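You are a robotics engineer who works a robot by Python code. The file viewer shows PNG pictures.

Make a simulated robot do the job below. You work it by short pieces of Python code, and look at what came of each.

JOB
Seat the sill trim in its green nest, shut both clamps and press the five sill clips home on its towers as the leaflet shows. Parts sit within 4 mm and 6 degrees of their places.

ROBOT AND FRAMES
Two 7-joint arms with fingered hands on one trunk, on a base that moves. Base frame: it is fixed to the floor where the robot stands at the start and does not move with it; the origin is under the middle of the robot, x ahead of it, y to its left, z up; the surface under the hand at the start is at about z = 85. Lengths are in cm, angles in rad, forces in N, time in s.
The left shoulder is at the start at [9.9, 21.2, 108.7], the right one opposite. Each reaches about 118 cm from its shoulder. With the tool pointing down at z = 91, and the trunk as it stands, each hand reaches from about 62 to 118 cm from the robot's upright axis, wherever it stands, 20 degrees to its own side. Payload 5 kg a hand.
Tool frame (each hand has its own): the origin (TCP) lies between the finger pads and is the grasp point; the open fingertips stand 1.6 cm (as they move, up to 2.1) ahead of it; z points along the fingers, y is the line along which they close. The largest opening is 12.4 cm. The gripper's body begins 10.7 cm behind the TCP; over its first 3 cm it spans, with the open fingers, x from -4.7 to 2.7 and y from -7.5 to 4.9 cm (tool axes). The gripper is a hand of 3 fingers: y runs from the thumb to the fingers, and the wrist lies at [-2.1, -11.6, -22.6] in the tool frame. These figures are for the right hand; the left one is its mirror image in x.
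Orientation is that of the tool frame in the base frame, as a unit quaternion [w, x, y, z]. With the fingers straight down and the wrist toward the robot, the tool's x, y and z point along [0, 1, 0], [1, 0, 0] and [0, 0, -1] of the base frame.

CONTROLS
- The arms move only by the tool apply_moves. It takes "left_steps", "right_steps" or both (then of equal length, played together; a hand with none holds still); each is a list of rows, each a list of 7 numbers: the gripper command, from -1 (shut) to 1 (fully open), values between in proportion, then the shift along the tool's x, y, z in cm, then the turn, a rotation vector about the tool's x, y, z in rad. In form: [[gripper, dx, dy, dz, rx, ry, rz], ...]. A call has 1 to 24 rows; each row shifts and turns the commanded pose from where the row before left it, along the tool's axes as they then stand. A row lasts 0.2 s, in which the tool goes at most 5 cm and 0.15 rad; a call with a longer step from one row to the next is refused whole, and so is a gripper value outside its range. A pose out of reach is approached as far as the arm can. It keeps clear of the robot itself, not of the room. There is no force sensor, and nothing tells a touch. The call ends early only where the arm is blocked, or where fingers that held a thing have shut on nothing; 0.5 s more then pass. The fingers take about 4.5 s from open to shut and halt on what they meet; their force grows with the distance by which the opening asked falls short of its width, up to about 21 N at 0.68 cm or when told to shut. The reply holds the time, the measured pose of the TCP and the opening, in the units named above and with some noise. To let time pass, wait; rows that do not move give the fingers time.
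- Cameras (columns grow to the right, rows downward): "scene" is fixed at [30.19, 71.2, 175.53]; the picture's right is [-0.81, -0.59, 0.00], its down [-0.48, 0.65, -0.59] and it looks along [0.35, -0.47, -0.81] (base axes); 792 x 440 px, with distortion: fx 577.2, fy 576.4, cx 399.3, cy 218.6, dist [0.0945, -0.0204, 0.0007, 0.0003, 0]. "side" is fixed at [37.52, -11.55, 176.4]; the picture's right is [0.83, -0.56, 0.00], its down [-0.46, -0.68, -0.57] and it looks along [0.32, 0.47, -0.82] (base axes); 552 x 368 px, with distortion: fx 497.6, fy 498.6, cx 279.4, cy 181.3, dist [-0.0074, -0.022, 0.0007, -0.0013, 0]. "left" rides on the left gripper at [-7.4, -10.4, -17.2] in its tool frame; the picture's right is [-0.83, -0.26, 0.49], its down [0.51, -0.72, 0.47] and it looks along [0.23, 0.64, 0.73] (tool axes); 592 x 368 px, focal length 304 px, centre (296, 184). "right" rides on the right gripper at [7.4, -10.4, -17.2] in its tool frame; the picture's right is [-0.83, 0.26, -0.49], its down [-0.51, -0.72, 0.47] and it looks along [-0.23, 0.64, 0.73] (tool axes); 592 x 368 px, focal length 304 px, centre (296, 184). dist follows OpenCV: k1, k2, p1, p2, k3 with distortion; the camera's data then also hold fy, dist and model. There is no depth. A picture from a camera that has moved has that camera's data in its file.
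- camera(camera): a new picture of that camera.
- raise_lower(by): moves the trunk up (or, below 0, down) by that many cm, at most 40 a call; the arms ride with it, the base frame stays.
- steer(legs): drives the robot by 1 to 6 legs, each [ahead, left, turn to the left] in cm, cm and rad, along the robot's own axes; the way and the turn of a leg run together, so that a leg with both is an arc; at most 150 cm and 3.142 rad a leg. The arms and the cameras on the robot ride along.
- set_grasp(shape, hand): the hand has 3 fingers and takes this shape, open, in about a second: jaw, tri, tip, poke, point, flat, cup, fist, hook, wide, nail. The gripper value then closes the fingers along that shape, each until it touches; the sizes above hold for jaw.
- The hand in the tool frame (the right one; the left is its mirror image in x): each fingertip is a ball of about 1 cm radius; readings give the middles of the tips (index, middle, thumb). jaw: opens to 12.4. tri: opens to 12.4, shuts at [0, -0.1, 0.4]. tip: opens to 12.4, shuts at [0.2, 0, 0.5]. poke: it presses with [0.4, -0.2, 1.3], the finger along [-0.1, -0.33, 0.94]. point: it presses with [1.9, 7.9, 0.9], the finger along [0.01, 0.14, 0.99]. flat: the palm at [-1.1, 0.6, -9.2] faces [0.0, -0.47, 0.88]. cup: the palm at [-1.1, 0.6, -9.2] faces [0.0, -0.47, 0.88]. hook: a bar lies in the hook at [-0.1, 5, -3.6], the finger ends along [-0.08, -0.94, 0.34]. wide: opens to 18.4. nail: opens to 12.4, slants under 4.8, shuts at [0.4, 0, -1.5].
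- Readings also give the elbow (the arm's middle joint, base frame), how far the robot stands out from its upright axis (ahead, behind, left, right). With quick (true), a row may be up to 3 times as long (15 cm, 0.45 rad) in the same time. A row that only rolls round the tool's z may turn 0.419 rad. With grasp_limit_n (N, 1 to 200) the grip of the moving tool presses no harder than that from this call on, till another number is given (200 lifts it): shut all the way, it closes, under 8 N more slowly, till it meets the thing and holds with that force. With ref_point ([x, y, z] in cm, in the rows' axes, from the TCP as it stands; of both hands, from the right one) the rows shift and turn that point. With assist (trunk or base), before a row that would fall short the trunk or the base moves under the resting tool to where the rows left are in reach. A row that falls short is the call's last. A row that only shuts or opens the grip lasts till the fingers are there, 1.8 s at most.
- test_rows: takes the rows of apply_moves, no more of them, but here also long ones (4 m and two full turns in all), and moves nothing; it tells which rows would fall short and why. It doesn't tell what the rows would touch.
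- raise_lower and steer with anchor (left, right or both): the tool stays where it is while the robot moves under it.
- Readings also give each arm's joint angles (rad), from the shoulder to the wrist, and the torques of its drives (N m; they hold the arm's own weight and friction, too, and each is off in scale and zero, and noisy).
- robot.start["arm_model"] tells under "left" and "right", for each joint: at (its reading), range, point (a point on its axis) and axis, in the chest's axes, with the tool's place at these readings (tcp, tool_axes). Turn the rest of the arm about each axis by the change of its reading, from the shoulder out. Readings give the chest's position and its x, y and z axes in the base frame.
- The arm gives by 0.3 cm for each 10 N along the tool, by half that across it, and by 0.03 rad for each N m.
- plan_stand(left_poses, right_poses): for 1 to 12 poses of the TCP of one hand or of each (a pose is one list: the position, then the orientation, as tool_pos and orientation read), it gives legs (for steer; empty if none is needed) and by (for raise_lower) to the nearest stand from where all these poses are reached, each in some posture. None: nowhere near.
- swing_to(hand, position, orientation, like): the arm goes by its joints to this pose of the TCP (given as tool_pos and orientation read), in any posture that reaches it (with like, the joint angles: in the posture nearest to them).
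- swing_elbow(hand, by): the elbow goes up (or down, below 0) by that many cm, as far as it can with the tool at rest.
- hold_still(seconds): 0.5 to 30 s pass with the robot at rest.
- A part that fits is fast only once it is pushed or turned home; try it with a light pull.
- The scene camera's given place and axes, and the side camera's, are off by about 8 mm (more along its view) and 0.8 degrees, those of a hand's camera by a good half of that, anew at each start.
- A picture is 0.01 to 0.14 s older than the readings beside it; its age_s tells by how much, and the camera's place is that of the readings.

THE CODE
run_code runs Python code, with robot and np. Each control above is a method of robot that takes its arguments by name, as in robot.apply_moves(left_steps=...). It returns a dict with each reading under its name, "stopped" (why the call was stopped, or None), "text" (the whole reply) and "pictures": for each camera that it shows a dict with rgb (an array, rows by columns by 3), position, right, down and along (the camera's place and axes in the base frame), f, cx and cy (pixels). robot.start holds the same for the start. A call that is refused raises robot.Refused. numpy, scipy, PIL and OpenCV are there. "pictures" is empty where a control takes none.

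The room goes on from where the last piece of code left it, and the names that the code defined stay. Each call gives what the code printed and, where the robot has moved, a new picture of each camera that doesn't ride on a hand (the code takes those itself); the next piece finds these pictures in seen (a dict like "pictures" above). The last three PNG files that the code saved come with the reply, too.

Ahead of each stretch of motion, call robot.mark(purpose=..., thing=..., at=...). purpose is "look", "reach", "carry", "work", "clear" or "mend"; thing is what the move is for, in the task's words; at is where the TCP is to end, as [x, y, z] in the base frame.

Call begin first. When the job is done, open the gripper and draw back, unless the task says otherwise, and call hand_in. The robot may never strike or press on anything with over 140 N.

Request:
begin()

```text
The code runs in /workdir/runs/start0.
time_s: 0.0
left_tool_pos: [58.37, 60.37, 115.15]
left_orientation: [0.0, 0.707, 0.708, 0.001]
left_finger_gap: 12.36
left_shape: jaw
left_fingertips: [[-0.89, 7.09, 0.41], [1.58, 7.13, 0.5], [-0.04, -7.22, 0.19]]
left_joint angles: [0.782, 1.545, 0.534, 1.812, 1.559, -1.614, 0.229]
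left_joint torques: [20.19, 41.91, 19.19, -0.91, -0.2, 1.17, 0.14]
left_elbow: [12.74, 68.87, 109.9]
right_tool_pos: [66.99, 3.3, 113.28]
right_orientation: [0.0, 0.707, 0.707, 0.0]
right_finger_gap: 12.36
right_shape: jaw
right_fingertips: [[0.95, 7.05, 0.34], [-1.68, 7.11, 0.47], [-0.02, -7.19, 0.22]]
right_joint angles: [2.267, 0.403, -1.019, 1.955, 1.147, -2.011, 1.306]
right_joint torques: [50.59, 2.86, 25.81, -4.25, -1.19, 0.2, -0.23]
right_elbow: [54.74, -37.25, 113.62]
trunk travel left (down, up): [-27.6, 28.7]
robot x, y, heading: [0.21, 0.34, -0.001]
stands out: [76.6, 29.7, 76.1, 45.8]
chest position: [8.23, 0.12, 109.84]
chest axes: [[0.8079, 0.0, -0.5894], [0.0, 1.0, 0.0], [0.5894, 0.0, 0.8079]]
at 0 s; pictures: scene, side
```

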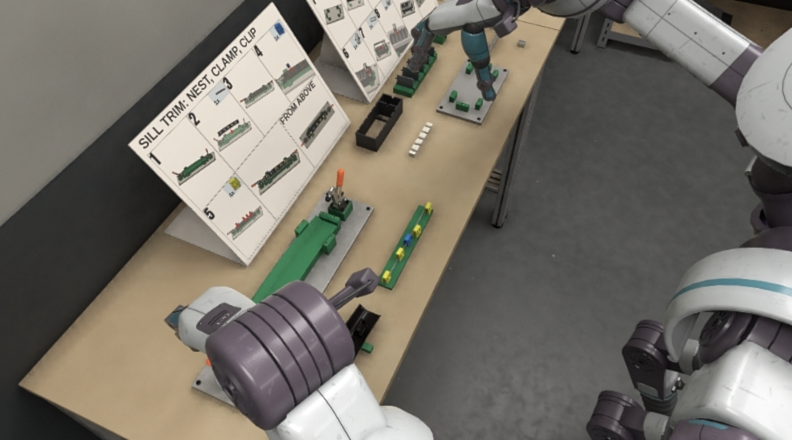

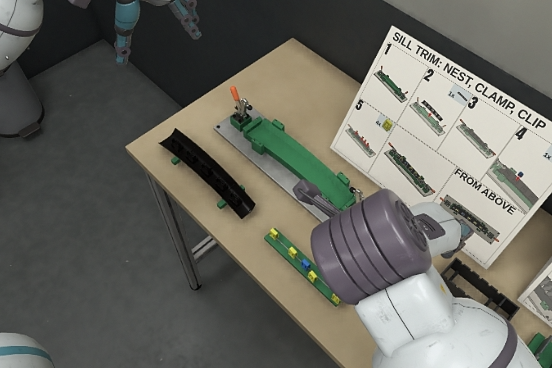

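```python
from PIL import Image
import cv2, json
print(robot.start.keys())
print(robot.start['arm_model'])
P={}
for c in ['scene','side','left','right']:
    r=robot.camera(camera=c)
    p=r['pictures'][c]; P[c]=p
    print(c,{k:v for k,v in p.items() if k!='rgb'})
def sv(p,name,box=None,s=2):
    im=Image.fromarray(p['rgb'] if isinstance(p,dict) else p)
    if box: im=im.crop(box)
    im=im.resize((int(im.width*s),int(im.height*s)),Image.LANCZOS)
    im.save(name)
sv(P['left'],'l.png');sv(P['right'],'r.png')
sv(P['side'],'s.png',(320,10,552,280),5)
```

```text
dict_keys(['stopped', 'text', 'time_s', 'left_tool_pos', 'left_orientation', 'left_finger_gap', 'left_shape', 'left_fingertips', 'left_joint angles', 'left_joint torques', 'left_elbow', 'right_tool_pos', 'right_orientation', 'right_finger_gap', 'right_shape', 'right_fingertips', 'right_joint angles', 'right_joint torques', 'right_elbow', 'trunk travel left (down, up)', 'robot x, y, heading', 'stands out', 'chest position', 'chest axes', 'pictures', 'arm_model'])
{'left': {'at': [0.78156, 1.54549, 0.53459, 1.81148, 1.55858, -1.61478, 0.22794], 'range': [[-1.15192, 2.96706], [-0.40143, 2.56563], [-2.56563, 2.56563], [0.03491, 2.51327], [-2.86234, 2.86234], [-2.00713, 2.00713], [-3.00197, 3.00197]], 'point': [[2.0, 12.79, 0.0], [2.0, 21.17, 0.0], [2.26, 35.52, -0.26], [3.76, 69.04, 2.61], [7.44, 69.35, 16.72], [14.66, 62.57, 45.07], [19.92, 62.57, 43.47]], 'axis': [[0.0, -1.0, 0.0], [0.7098, 0.0, 0.7044], [-0.0178, -0.9997, 0.018], [0.9675, -0.0218, -0.2518], [-0.2406, 0.2257, -0.944], [-0.0656, -0.9741, -0.2162], [-0.9569, 0.0, 0.2905]], 'slides': [False, False, False, False, False, False, False], 'tcp': [37.31, 60.44, 33.67], 'tool_axes': [[0.0, 1.0, -0.0001], [0.8078, 0.0, 0.5894], [0.5894, -0.0001, -0.8078]]}, 'right':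 {'at': [2.26648, 0.40369, -1.0191, 1.95407, 1.1472, -2.00992, 1.30481], 'range': [[-1.15192, 2.96706], [-0.40143, 2.56563], [-2.56563, 2.56563], [0.03491, 2.51327], [-2.86234, 2.86234], [-2.00713, 2.00713], [-3.00197, 3.00197]], 'point': [[2.0, -12.8, 0.0], [2.0, -21.17, 0.0], [12.13, -26.81, 8.46], [35.49, -37.15, 30.41], [32.96, -25.07, 38.17], [22.83, 1.15, 48.73], [28.09, 1.15, 47.13]], 'axis': [[0.0, -1.0, 0.0], [0.6409, 0.0, -0.7676], [0.7059, -0.3928, 0.5894], [-0.7039, -0.482, 0.5218], [-0.3374, 0.8733, 0.3515], [0.2805, -0.2632, 0.9231], [0.9568, -0.0002, -0.2908]], 'slides': [False, False, False, False, False, False, False], 'tcp': [45.47, 3.29, 37.32], 'tool_axes': [[0.0003, 1.0, 0.0003], [0.8081, -0.0004, 0.5891], [0.5891, 0.0001, -0.8081]]}}
scene {'position': array([ 30.19,  71.2 , 175.53]), 'right': array([-0.8069, -0.5907,  0.    ]), 'down': array([-0.4783,  0.6533, -0.5869]), 'along': array([ 0.3467, -0.4736, -0.8096]), 'f': 577.2, 'cx': 399.3, 'cy': 218.6, 'fy': 576.4, 'dist': array([ 0.0945, -0.0204,  0.0007,  0.0003,  0.    ]), 'model': 'radial', 'age_s': 0.081}
side {'position': array([ 37.52, -11.55, 176.4 ]), 'right': array([ 0.8304, -0.5572,  0.    ]), 'down': array([-0.4594, -0.6847, -0.5659]), 'along': array([ 0.3153,  0.4699, -0.8245]), 'f': 497.6, 'cx': 279.4, 'cy': 181.3, 'fy': 498.6, 'dist': array([-0.0074, -0.022 ,  0.0007, -0.0013,  0.    ]), 'model': 'radial', 'age_s': 0.097}
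left {'position': array([ 47.9 ,  53.04, 132.29]), 'right': array([-0.2612, -0.8306, -0.4919]), 'down': array([-0.7214,  0.5066, -0.4722]), 'along': array([ 0.6414,  0.2315, -0.7315]), 'f': 304.4, 'cx': 296.0, 'cy': 184.0, 'age_s': 0.096}
right {'position': array([ 56.53,  10.63, 130.3 ]), 'right': array([ 0.2617, -0.8297,  0.4931]), 'down': array([-0.7215, -0.5074, -0.471 ]), 'along': array([ 0.641 , -0.2325, -0.7315]), 'f': 304.4, 'cx': 296.0, 'cy': 184.0, 'age_s': 0.088}
at 0 s; pictures: l.png, r.png, s.png
```

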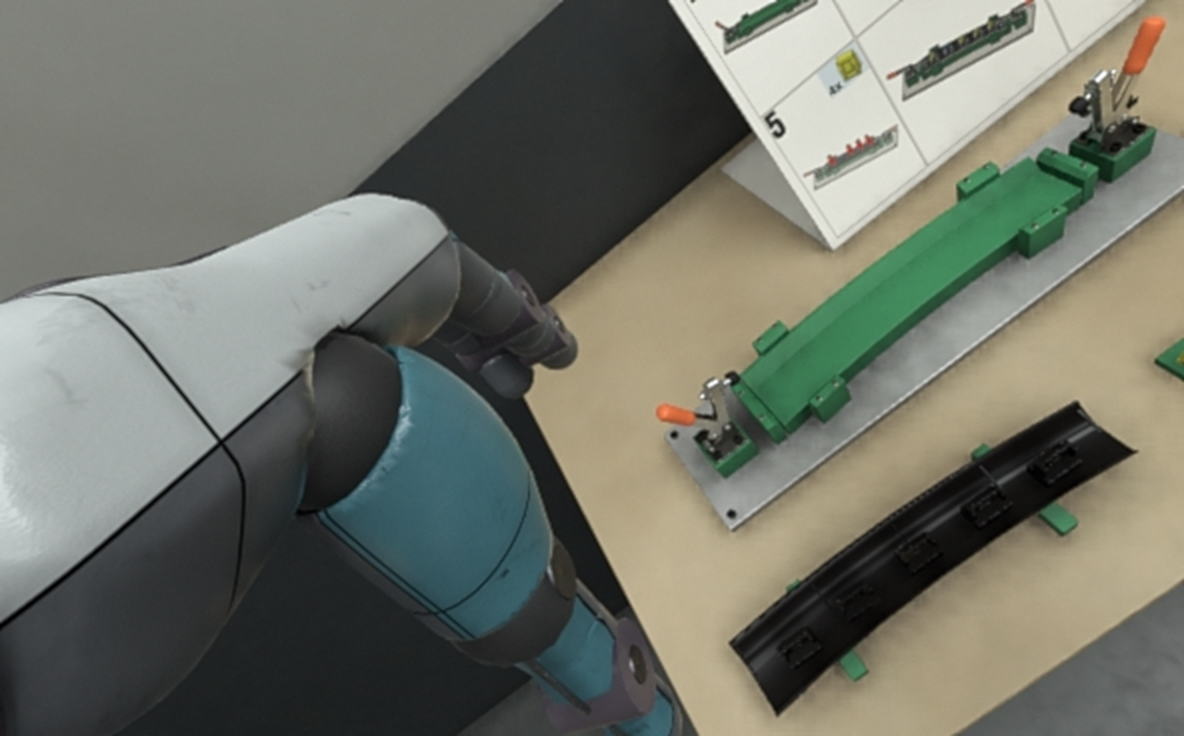

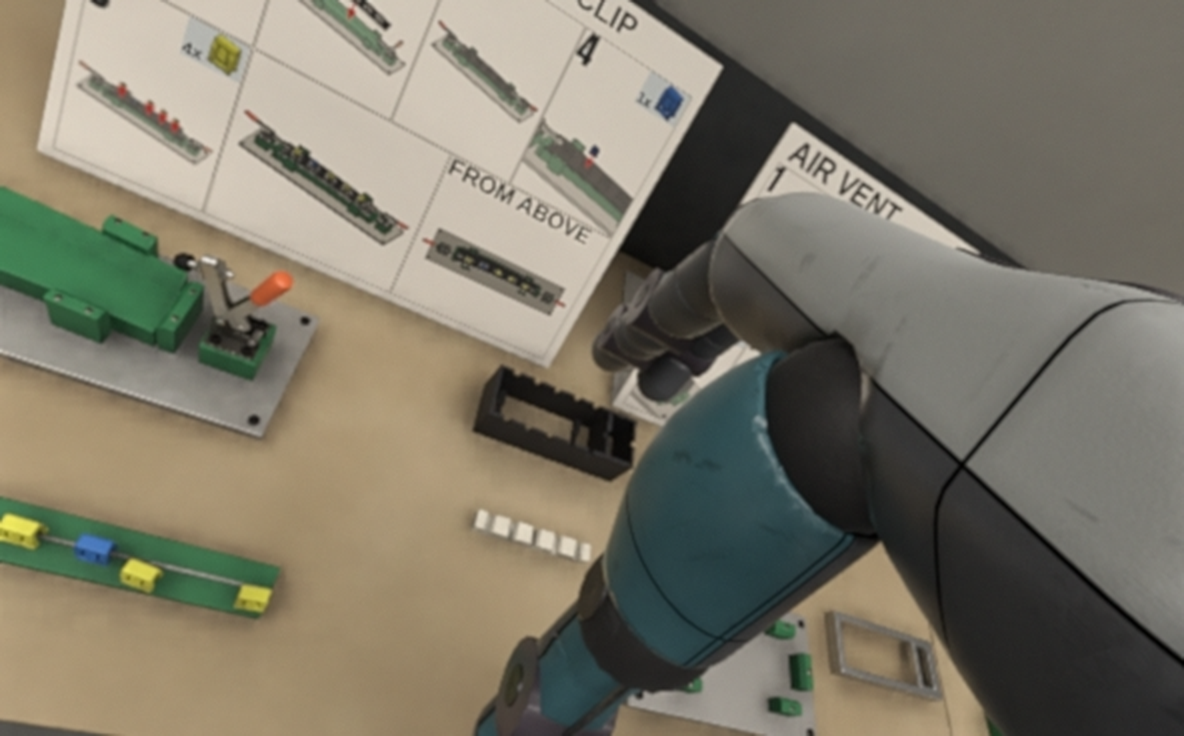

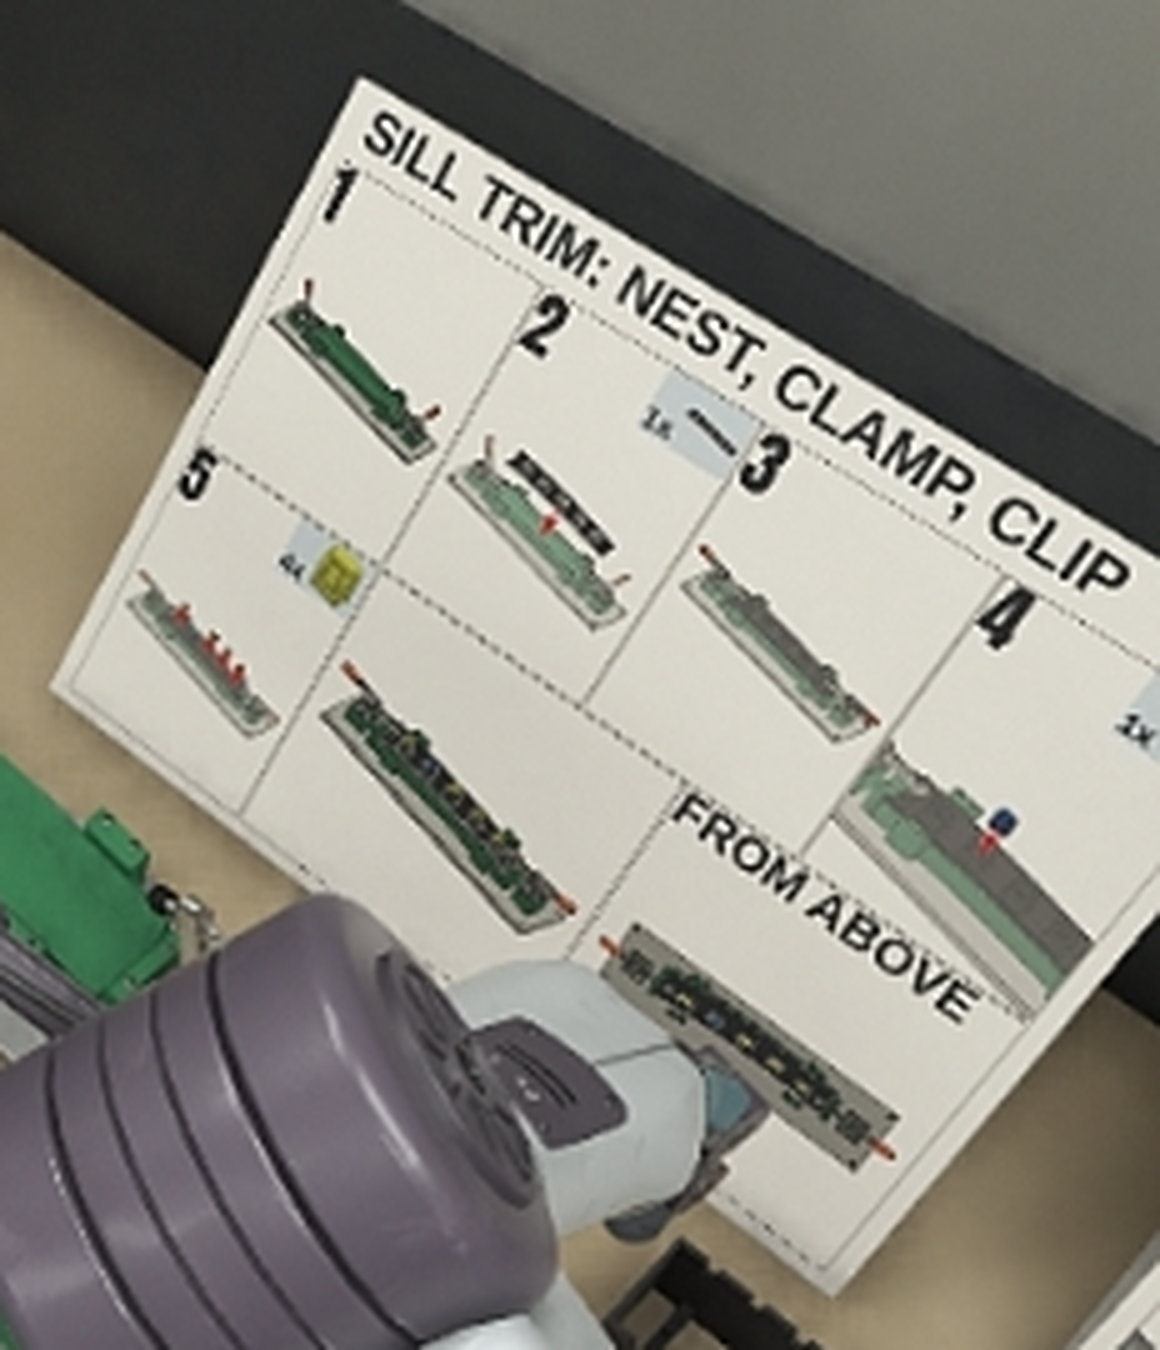

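```python
def snap(c,n=6):
    ps=[robot.camera(camera=c)['pictures'][c] for _ in range(n)]
    p=dict(ps[-1]); p['rgb']=np.mean([q['rgb'].astype(float) for q in ps],0).round().astype(np.uint8)
    p['f32']=np.mean([q['rgb'].astype(np.float32) for q in ps],0)
    for k in ['position','right','down','along']:
        p[k]=np.mean([np.array(q[k],float) for q in ps],0)
    return p
def RK(p):
    R=np.array([p['right'],p['down'],p['along']],float)
    U,_,V=np.linalg.svd(R); R=U@V
    K=np.array([[p['f'],0,p['cx']],[0,p.get('fy',p['f']),p['cy']],[0,0,1.]])
    d=np.array(p.get('dist',np.zeros(5)),float)
    return R,K,d
def proj(p,X):
    R,K,d=RK(p); X=np.atleast_2d(np.array(X,float))
    Xc=(X-p['position'])@R.T
    x=Xc[:,0]/Xc[:,2]; y=Xc[:,1]/Xc[:,2]; r2=x*x+y*y
    k=1+d[0]*r2+d[1]*r2**2+d[4]*r2**3
    xd=x*k+2*d[2]*x*y+d[3]*(r2+2*x*x); yd=y*k+d[2]*(r2+2*y*y)+2*d[3]*x*y
    return np.c_[K[0,0]*xd+K[0,2],K[1,1]*yd+K[1,2]]
def ray(p,uv):
    R,K,d=RK(p)
    n=cv2.undistortPoints(np.array(uv,float).reshape(1,1,2),K,d).ravel()
    v=R.T@np.array([n[0],n[1],1]); return v/np.linalg.norm(v)
def onz(p,uv,z):
    v=ray(p,uv); o=np.array(p['position']); return o+v*(z-o[2])/v[2]
def tri(obs):
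    A=np.zeros((3,3));b=np.zeros(3)
    for p,uv in obs:
        v=ray(p,uv);M=np.eye(3)-np.outer(v,v);A+=M;b+=M@p['position']
    X=np.linalg.solve(A,b)
    return X,[np.round(proj(p,X)[0]-uv,1) for p,uv in obs]
def ortho(p,z,x0,x1,y0,y1,s=20,gam=1.0,grid=True):
    # picture: up = +x, right = -y
    W=int((y1-y0)*s);H=int((x1-x0)*s)
    yy,xx=np.meshgrid(y1-np.arange(W)/s,x1-np.arange(H)/s)
    uv=proj(p,np.c_[xx.ravel(),yy.ravel(),np.full(xx.size,z)]).astype(np.float32)
    src=p.get('f32',p['rgb'].astype(np.float32))
    im=cv2.remap(src,uv[:,0].reshape(H,W),uv[:,1].reshape(H,W),cv2.INTER_CUBIC)
    im=(255*(np.clip(im,0,255)/255)**gam).astype(np.uint8).copy()
    if grid:
        st=5 if (x1-x0)>25 or (y1-y0)>40 else 1
        for x in range(int(np.ceil(x0/st))*st,int(x1)+1,st):
            r=int((x1-x)*s); cv2.line(im,(0,r),(12,r),(255,0,0),1); cv2.putText(im,str(x),(14,r+4),0,0.45,(255,0,0),1)
            for y in range(int(np.ceil(y0/st))*st,int(y1)+1,st): cv2.circle(im,(int((y1-y)*s),r),1,(255,0,255),-1)
        for y in range(int(np.ceil(y0/st))*st,int(y1)+1,st):
            c=int((y1-y)*s); cv2.line(im,(c,0),(c,12),(255,0,0),1); cv2.putText(im,str(y),(c-8,26),0,0.45,(255,0,0),1)
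    return im
def zoom(p,box,s=6,gam=1.0,pts=None,step=10):
    src=p.get('f32',p['rgb'].astype(np.float32))
    x0,y0,x1,y1=box; W=int((x1-x0)*s);H=int((y1-y0)*s)
    u,v=np.meshgrid(x0+np.arange(W)/s,y0+np.arange(H)/s)
    im=cv2.remap(src,u.astype(np.float32),v.astype(np.float32),cv2.INTER_CUBIC)
    im=(255*(np.clip(im,0,255)/255)**gam).astype(np.uint8).copy()
    for x in range(int(np.ceil(x0/step))*step,int(x1),step):
        c=int((x-x0)*s); cv2.line(im,(c,0),(c,8),(255,0,0),1); cv2.putText(im,str(x),(c-12,20),0,0.4,(255,0,0),1)
    for y in range(int(np.ceil(y0/step))*step,int(y1),step):
        r=int((y-y0)*s); cv2.line(im,(0,r),(8,r),(255,0,0),1); cv2.putText(im,str(y),(10,r+4),0,0.4,(255,0,0),1)
    if pts is not None:
        for uv in proj(p,pts): cv2.circle(im,(int(round((uv[0]-x0)*s)),int(round((uv[1]-y0)*s))),2,(255,0,255),-1)
    return im
def out(im,n): Image.fromarray(im).save(n)
P0={c:snap(c,10) for c in ['scene','side','left','right']}
print(robot.camera(camera='left')['time_s'])
out(zoom(P0['left'],(355,185,585,368),6,0.5),'a.png')
out(zoom(P0['right'],(0,230,160,330),8),'b.png')
out(zoom(P0['right'],(10,0,370,190),4),'c.png')
```

```text
Traceback (most recent call last):
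  File "code2", line 65, in <module>
    print(robot.camera(camera='left')['time_s'])
          ~~~~~~~~~~~~~~~~~~~~~~~~~~~^^^^^^^^^^
KeyError: 'time_s'
at 0 s; pictures: none, as the robot has not moved
```

```python
print(robot.camera(camera='left').keys(), robot.camera(camera='left')['text'])
out(zoom(P0['left'],(355,185,585,368),6,0.5),'a.png')
out(zoom(P0['right'],(0,230,160,330),8),'b.png')
out(zoom(P0['right'],(10,0,370,190),4),'c.png')
```

```text
dict_keys(['stopped', 'text', 'taken', 'pictures']) taken
at 0 s; pictures: a.png, b.png, c.png
```

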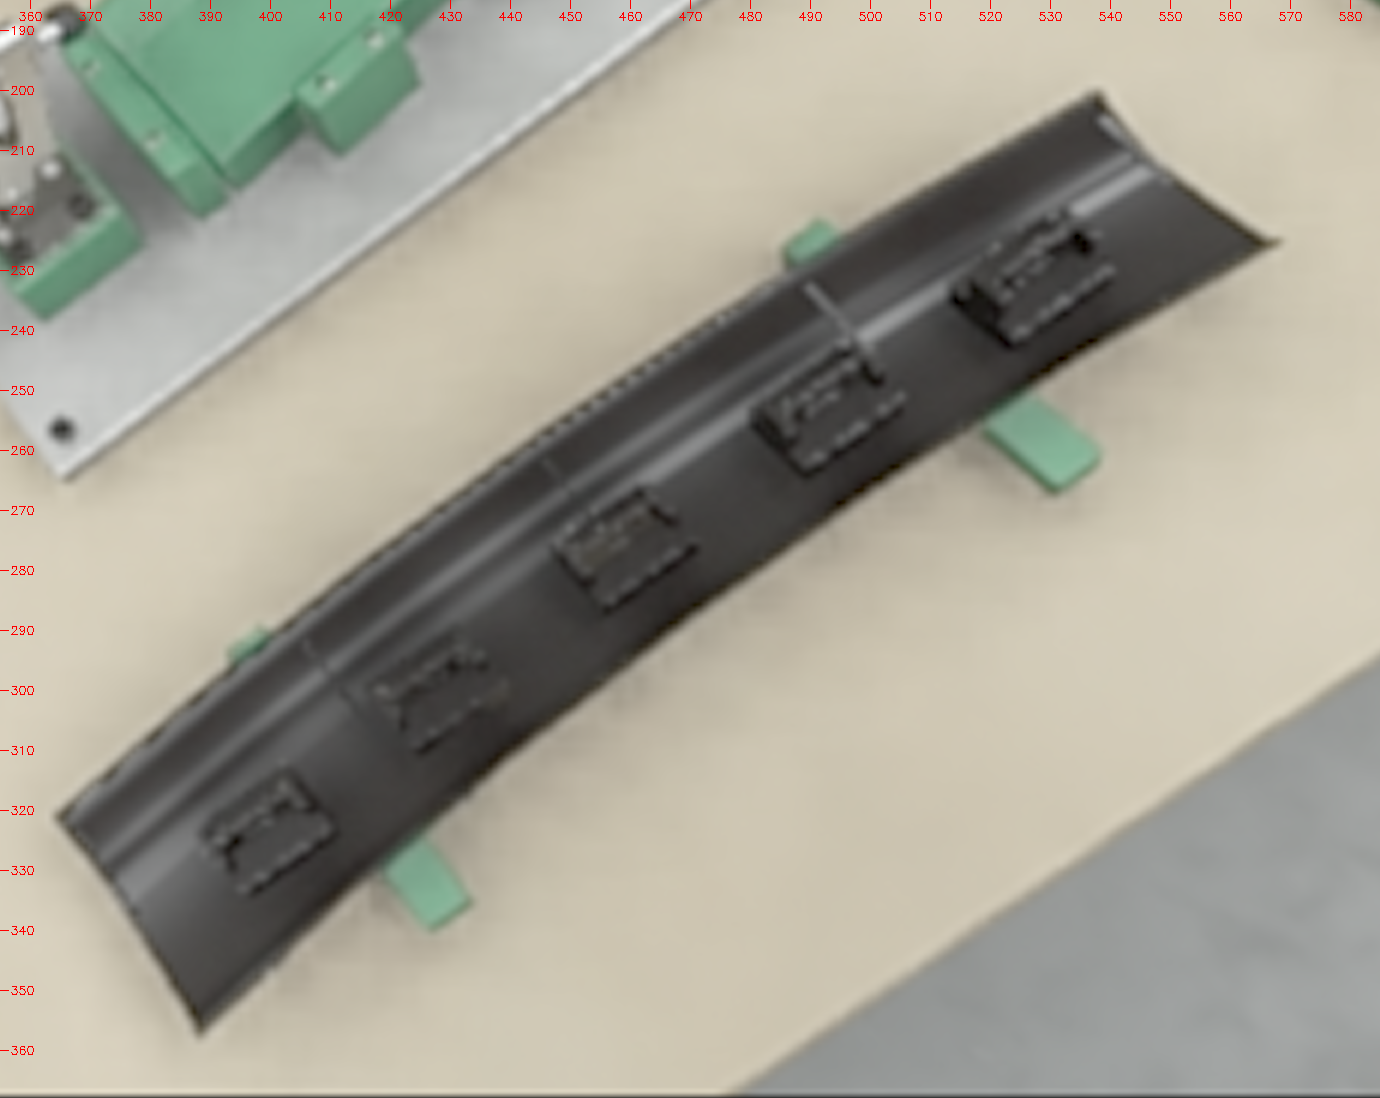

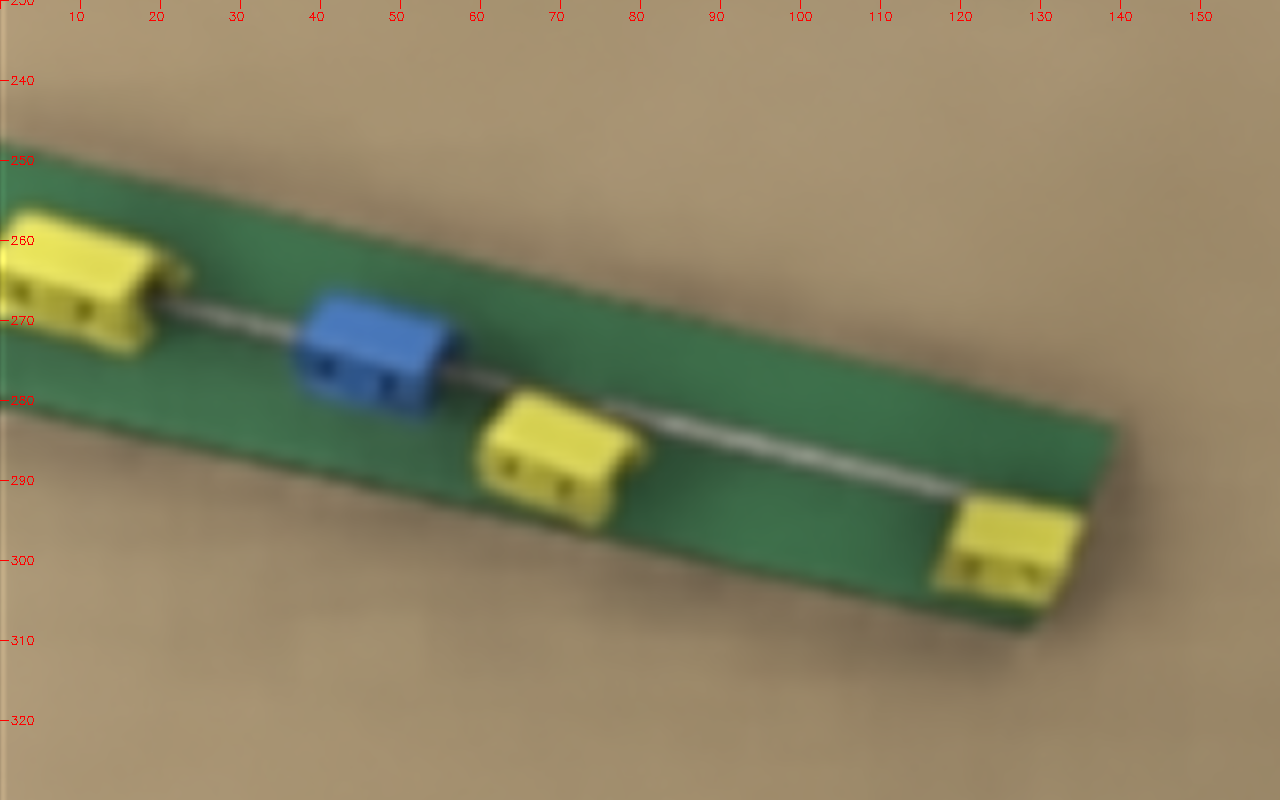

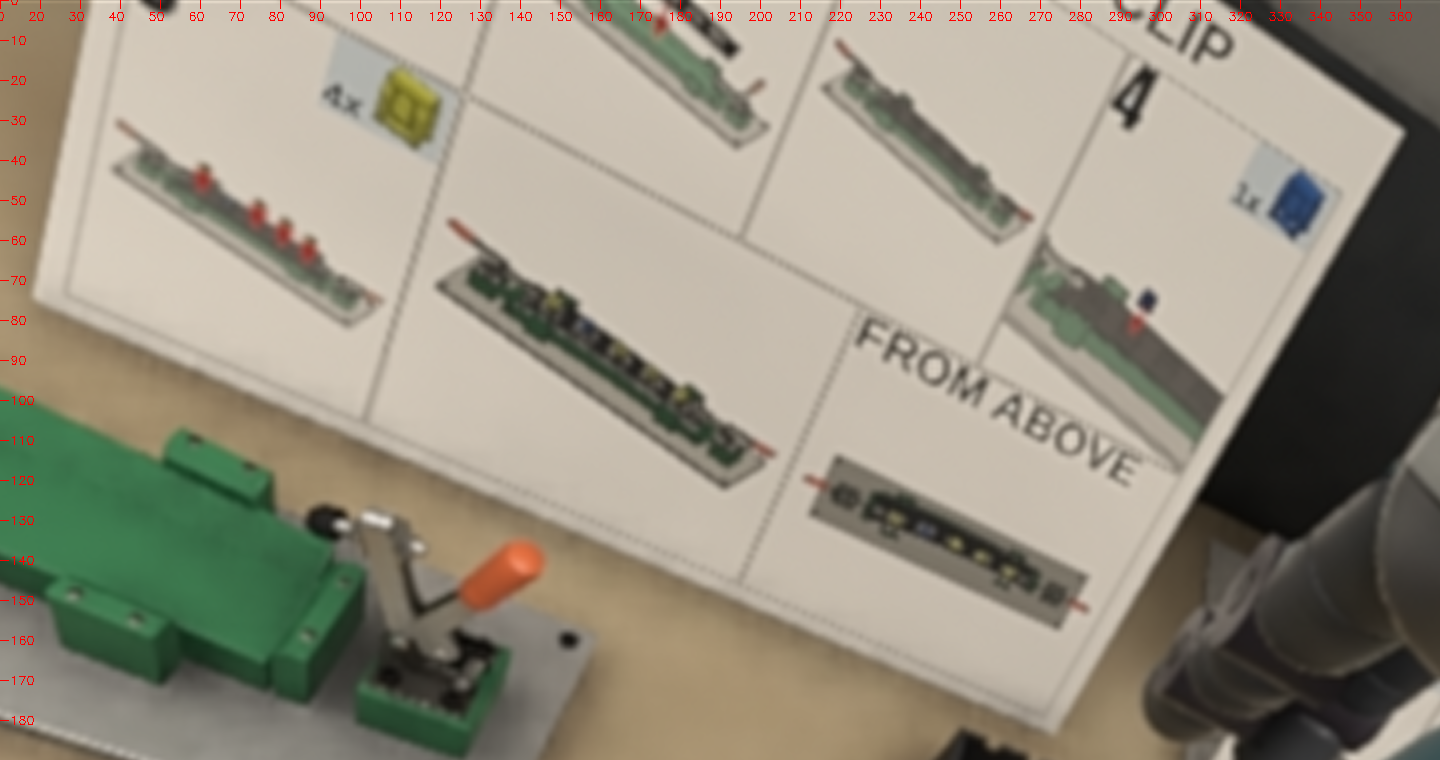

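```python
out(np.vstack([ortho(P0['side'],85,50,95,0,75,16),ortho(P0['scene'],85,50,95,0,75,16)]),'a.png')
out(np.vstack([ortho(P0['left'],85,50,95,0,75,16),ortho(P0['right'],85,50,95,0,75,16)]),'b.png')
out(zoom(P0['left'],(320,0,592,275),5),'c.png')
```

```text
at 0 s; pictures: a.png, b.png, c.png
```

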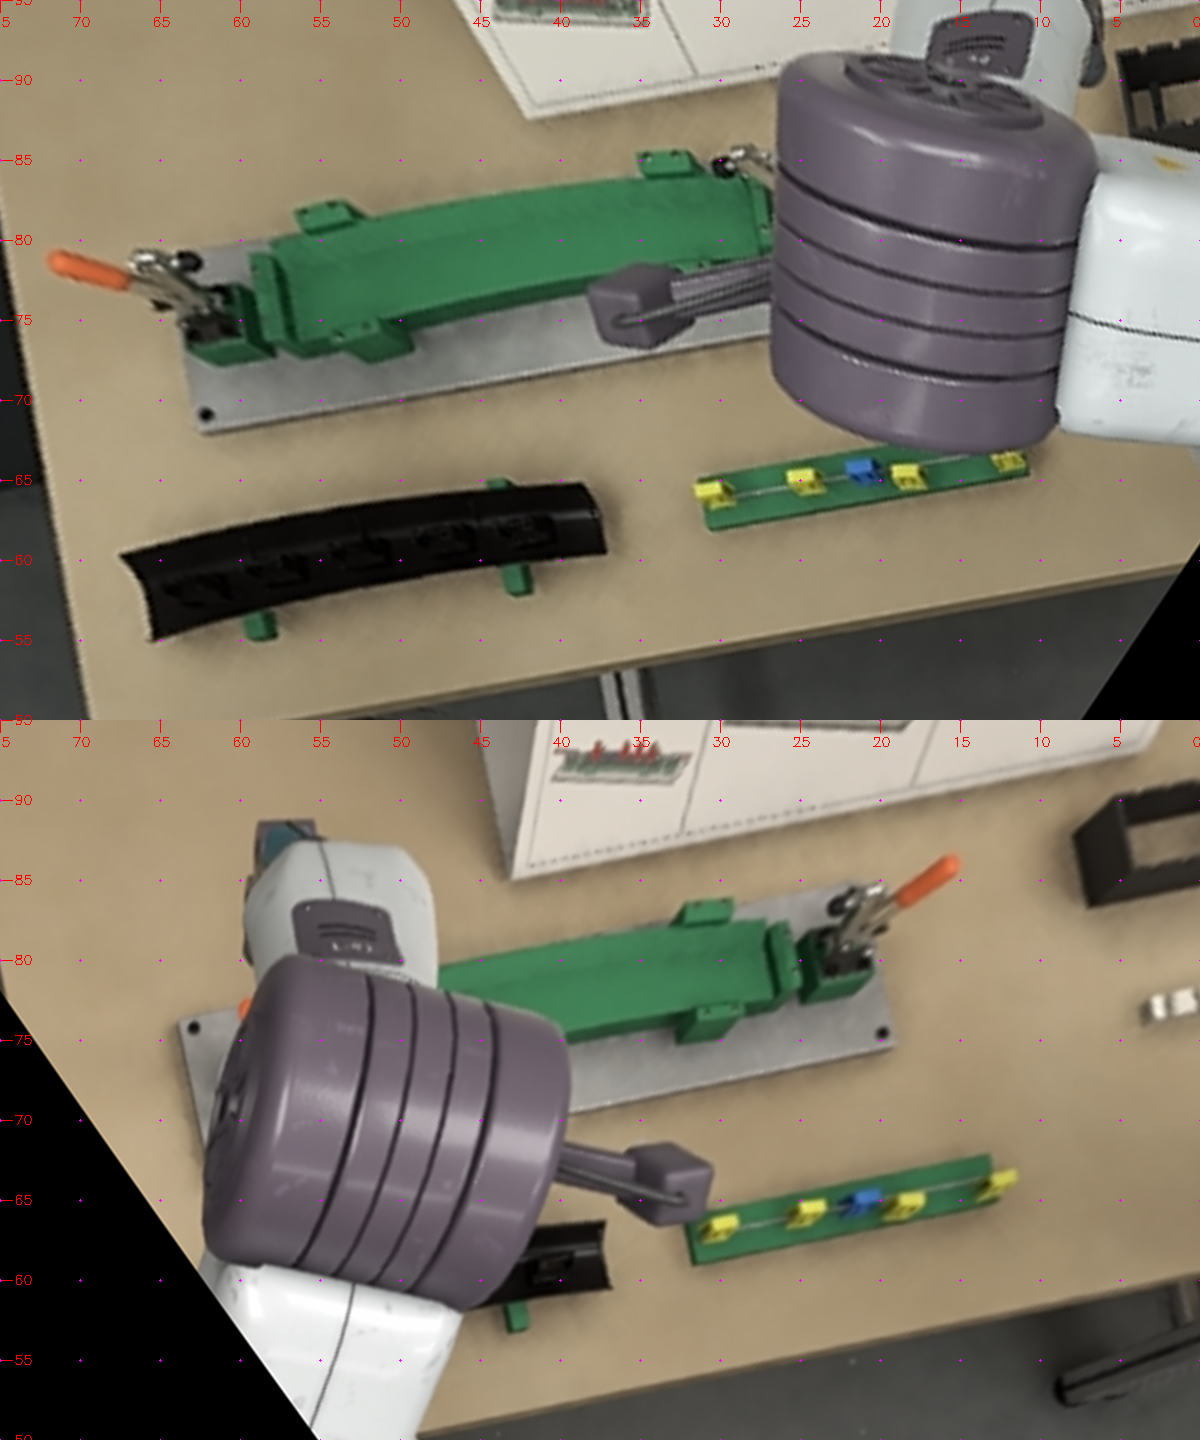

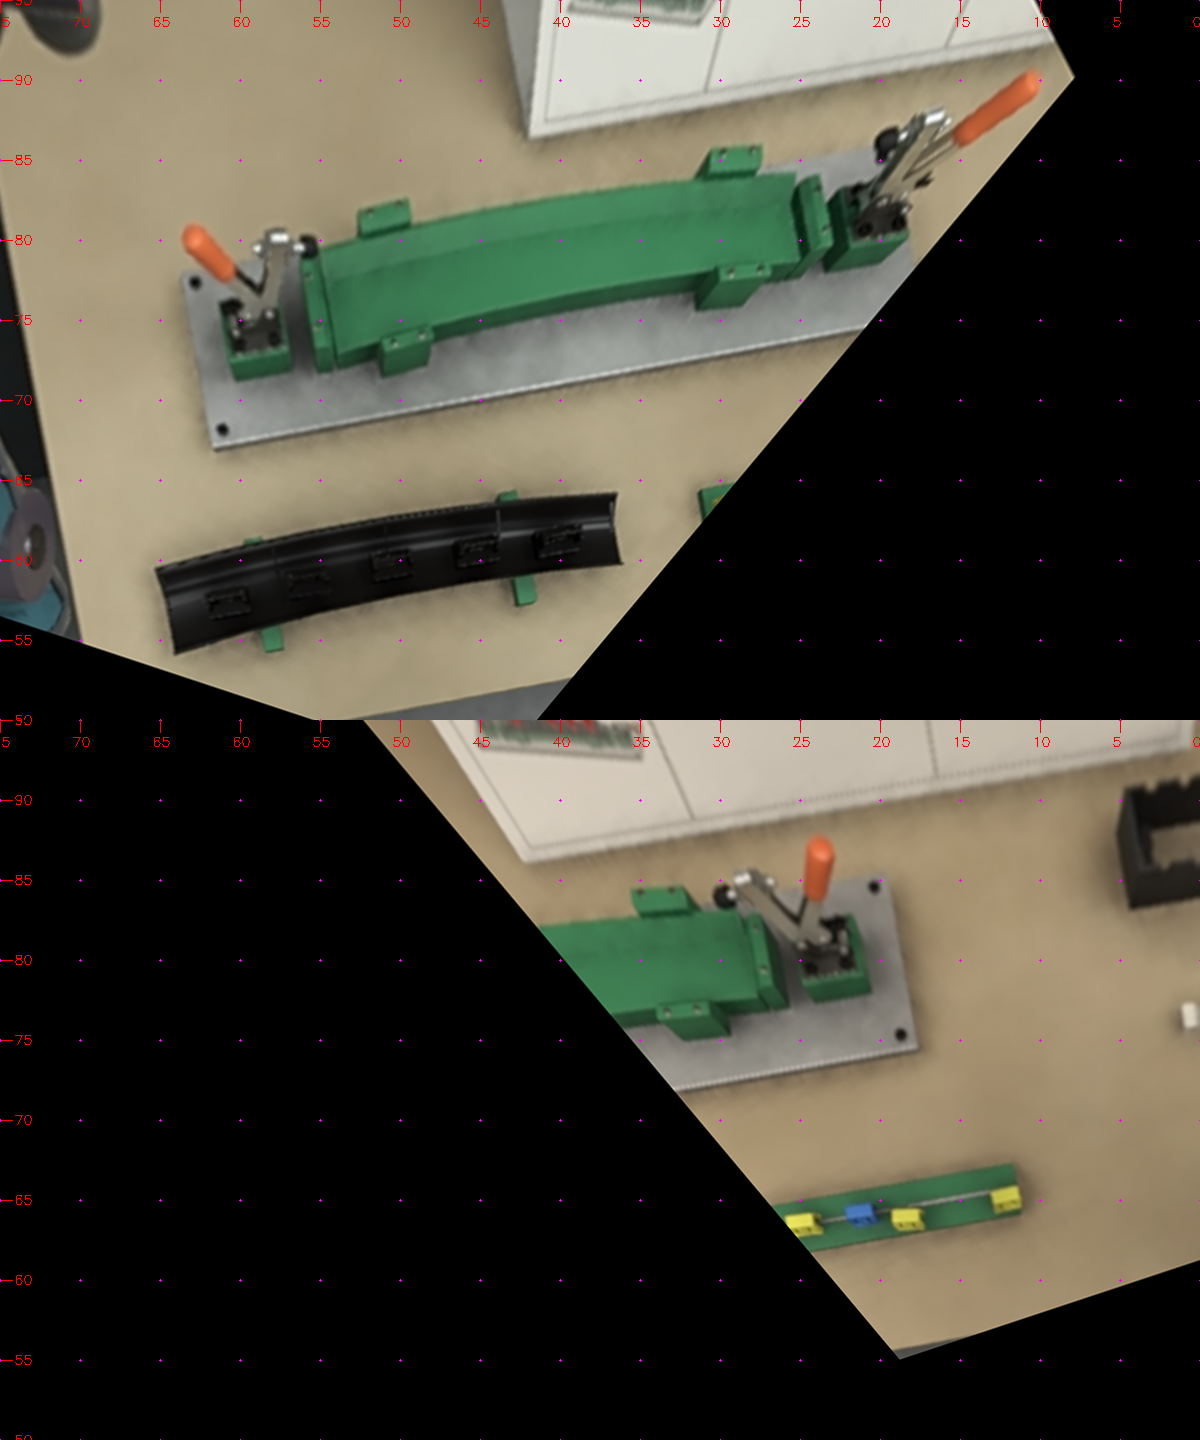

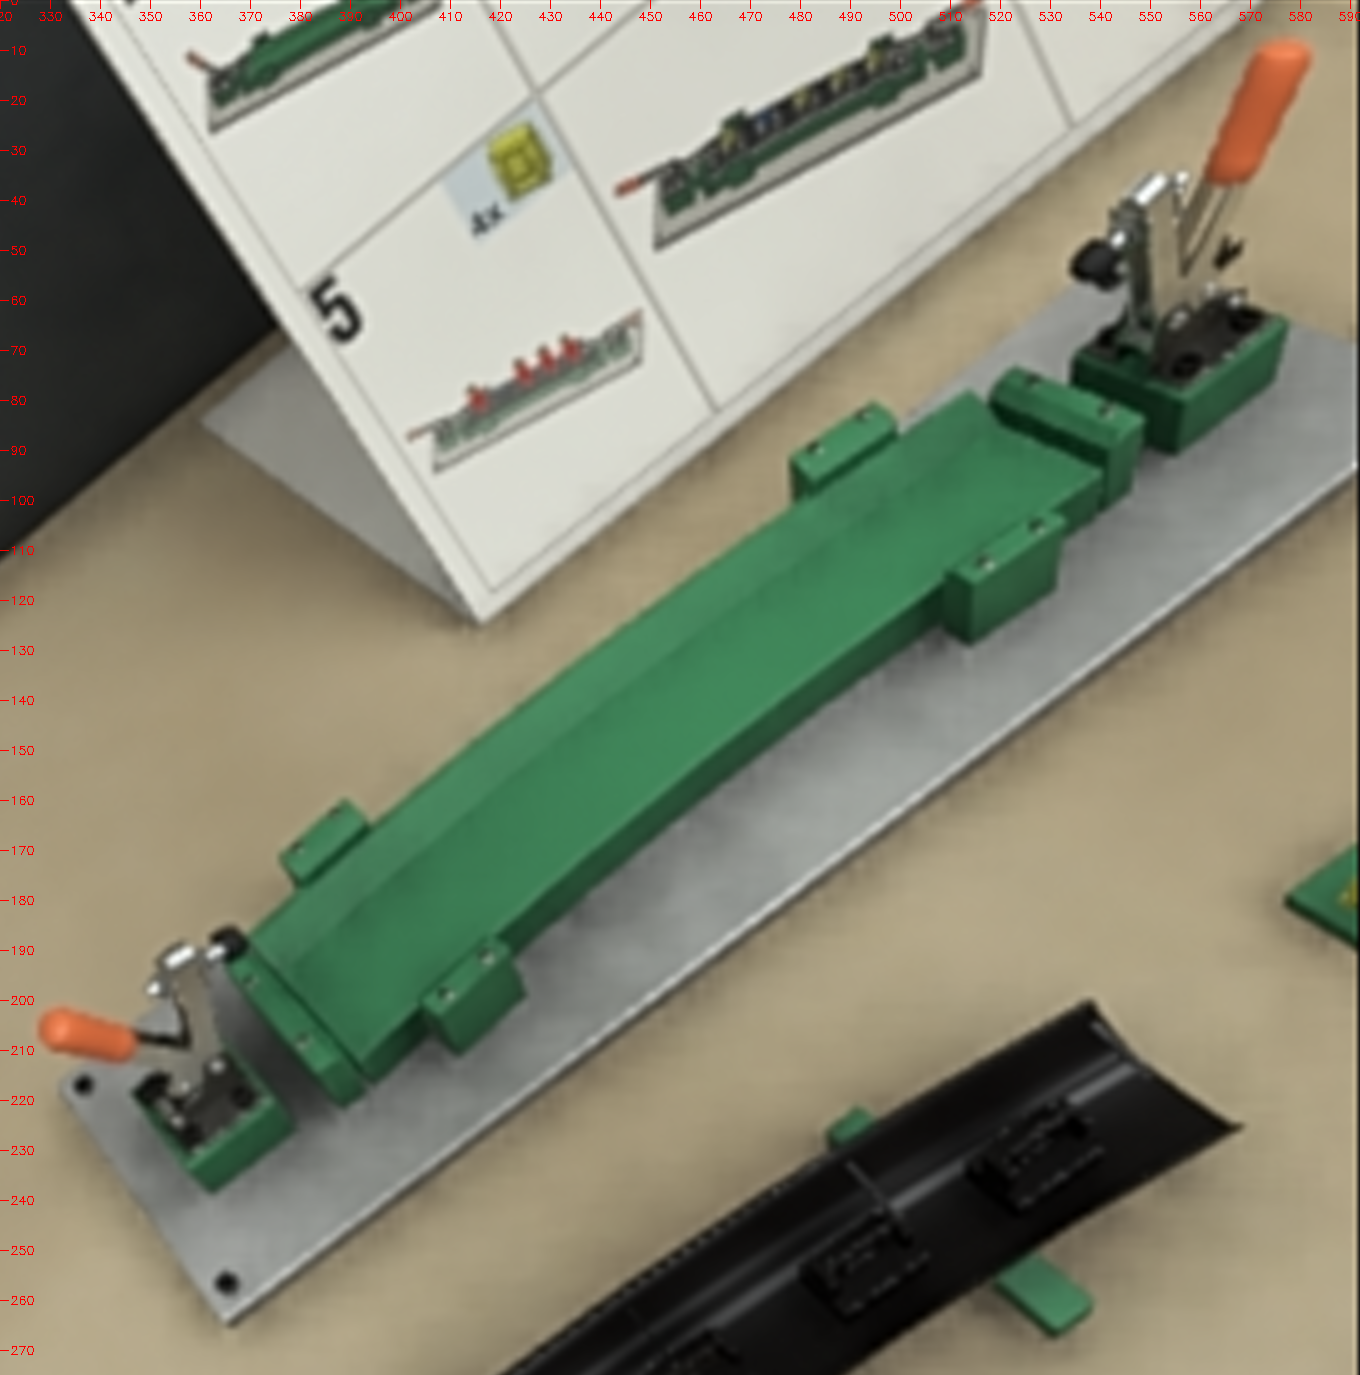

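```python
out(zoom(P0['side'],(150,70,370,250),6,0.7),'a.png')
out(zoom(P0['scene'],(230,155,450,365),6,0.8),'b.png')
out(zoom(P0['right'],(0,90,170,230),8,0.8),'c.png')
```

```text
at 0 s; pictures: a.png, b.png, c.png
```

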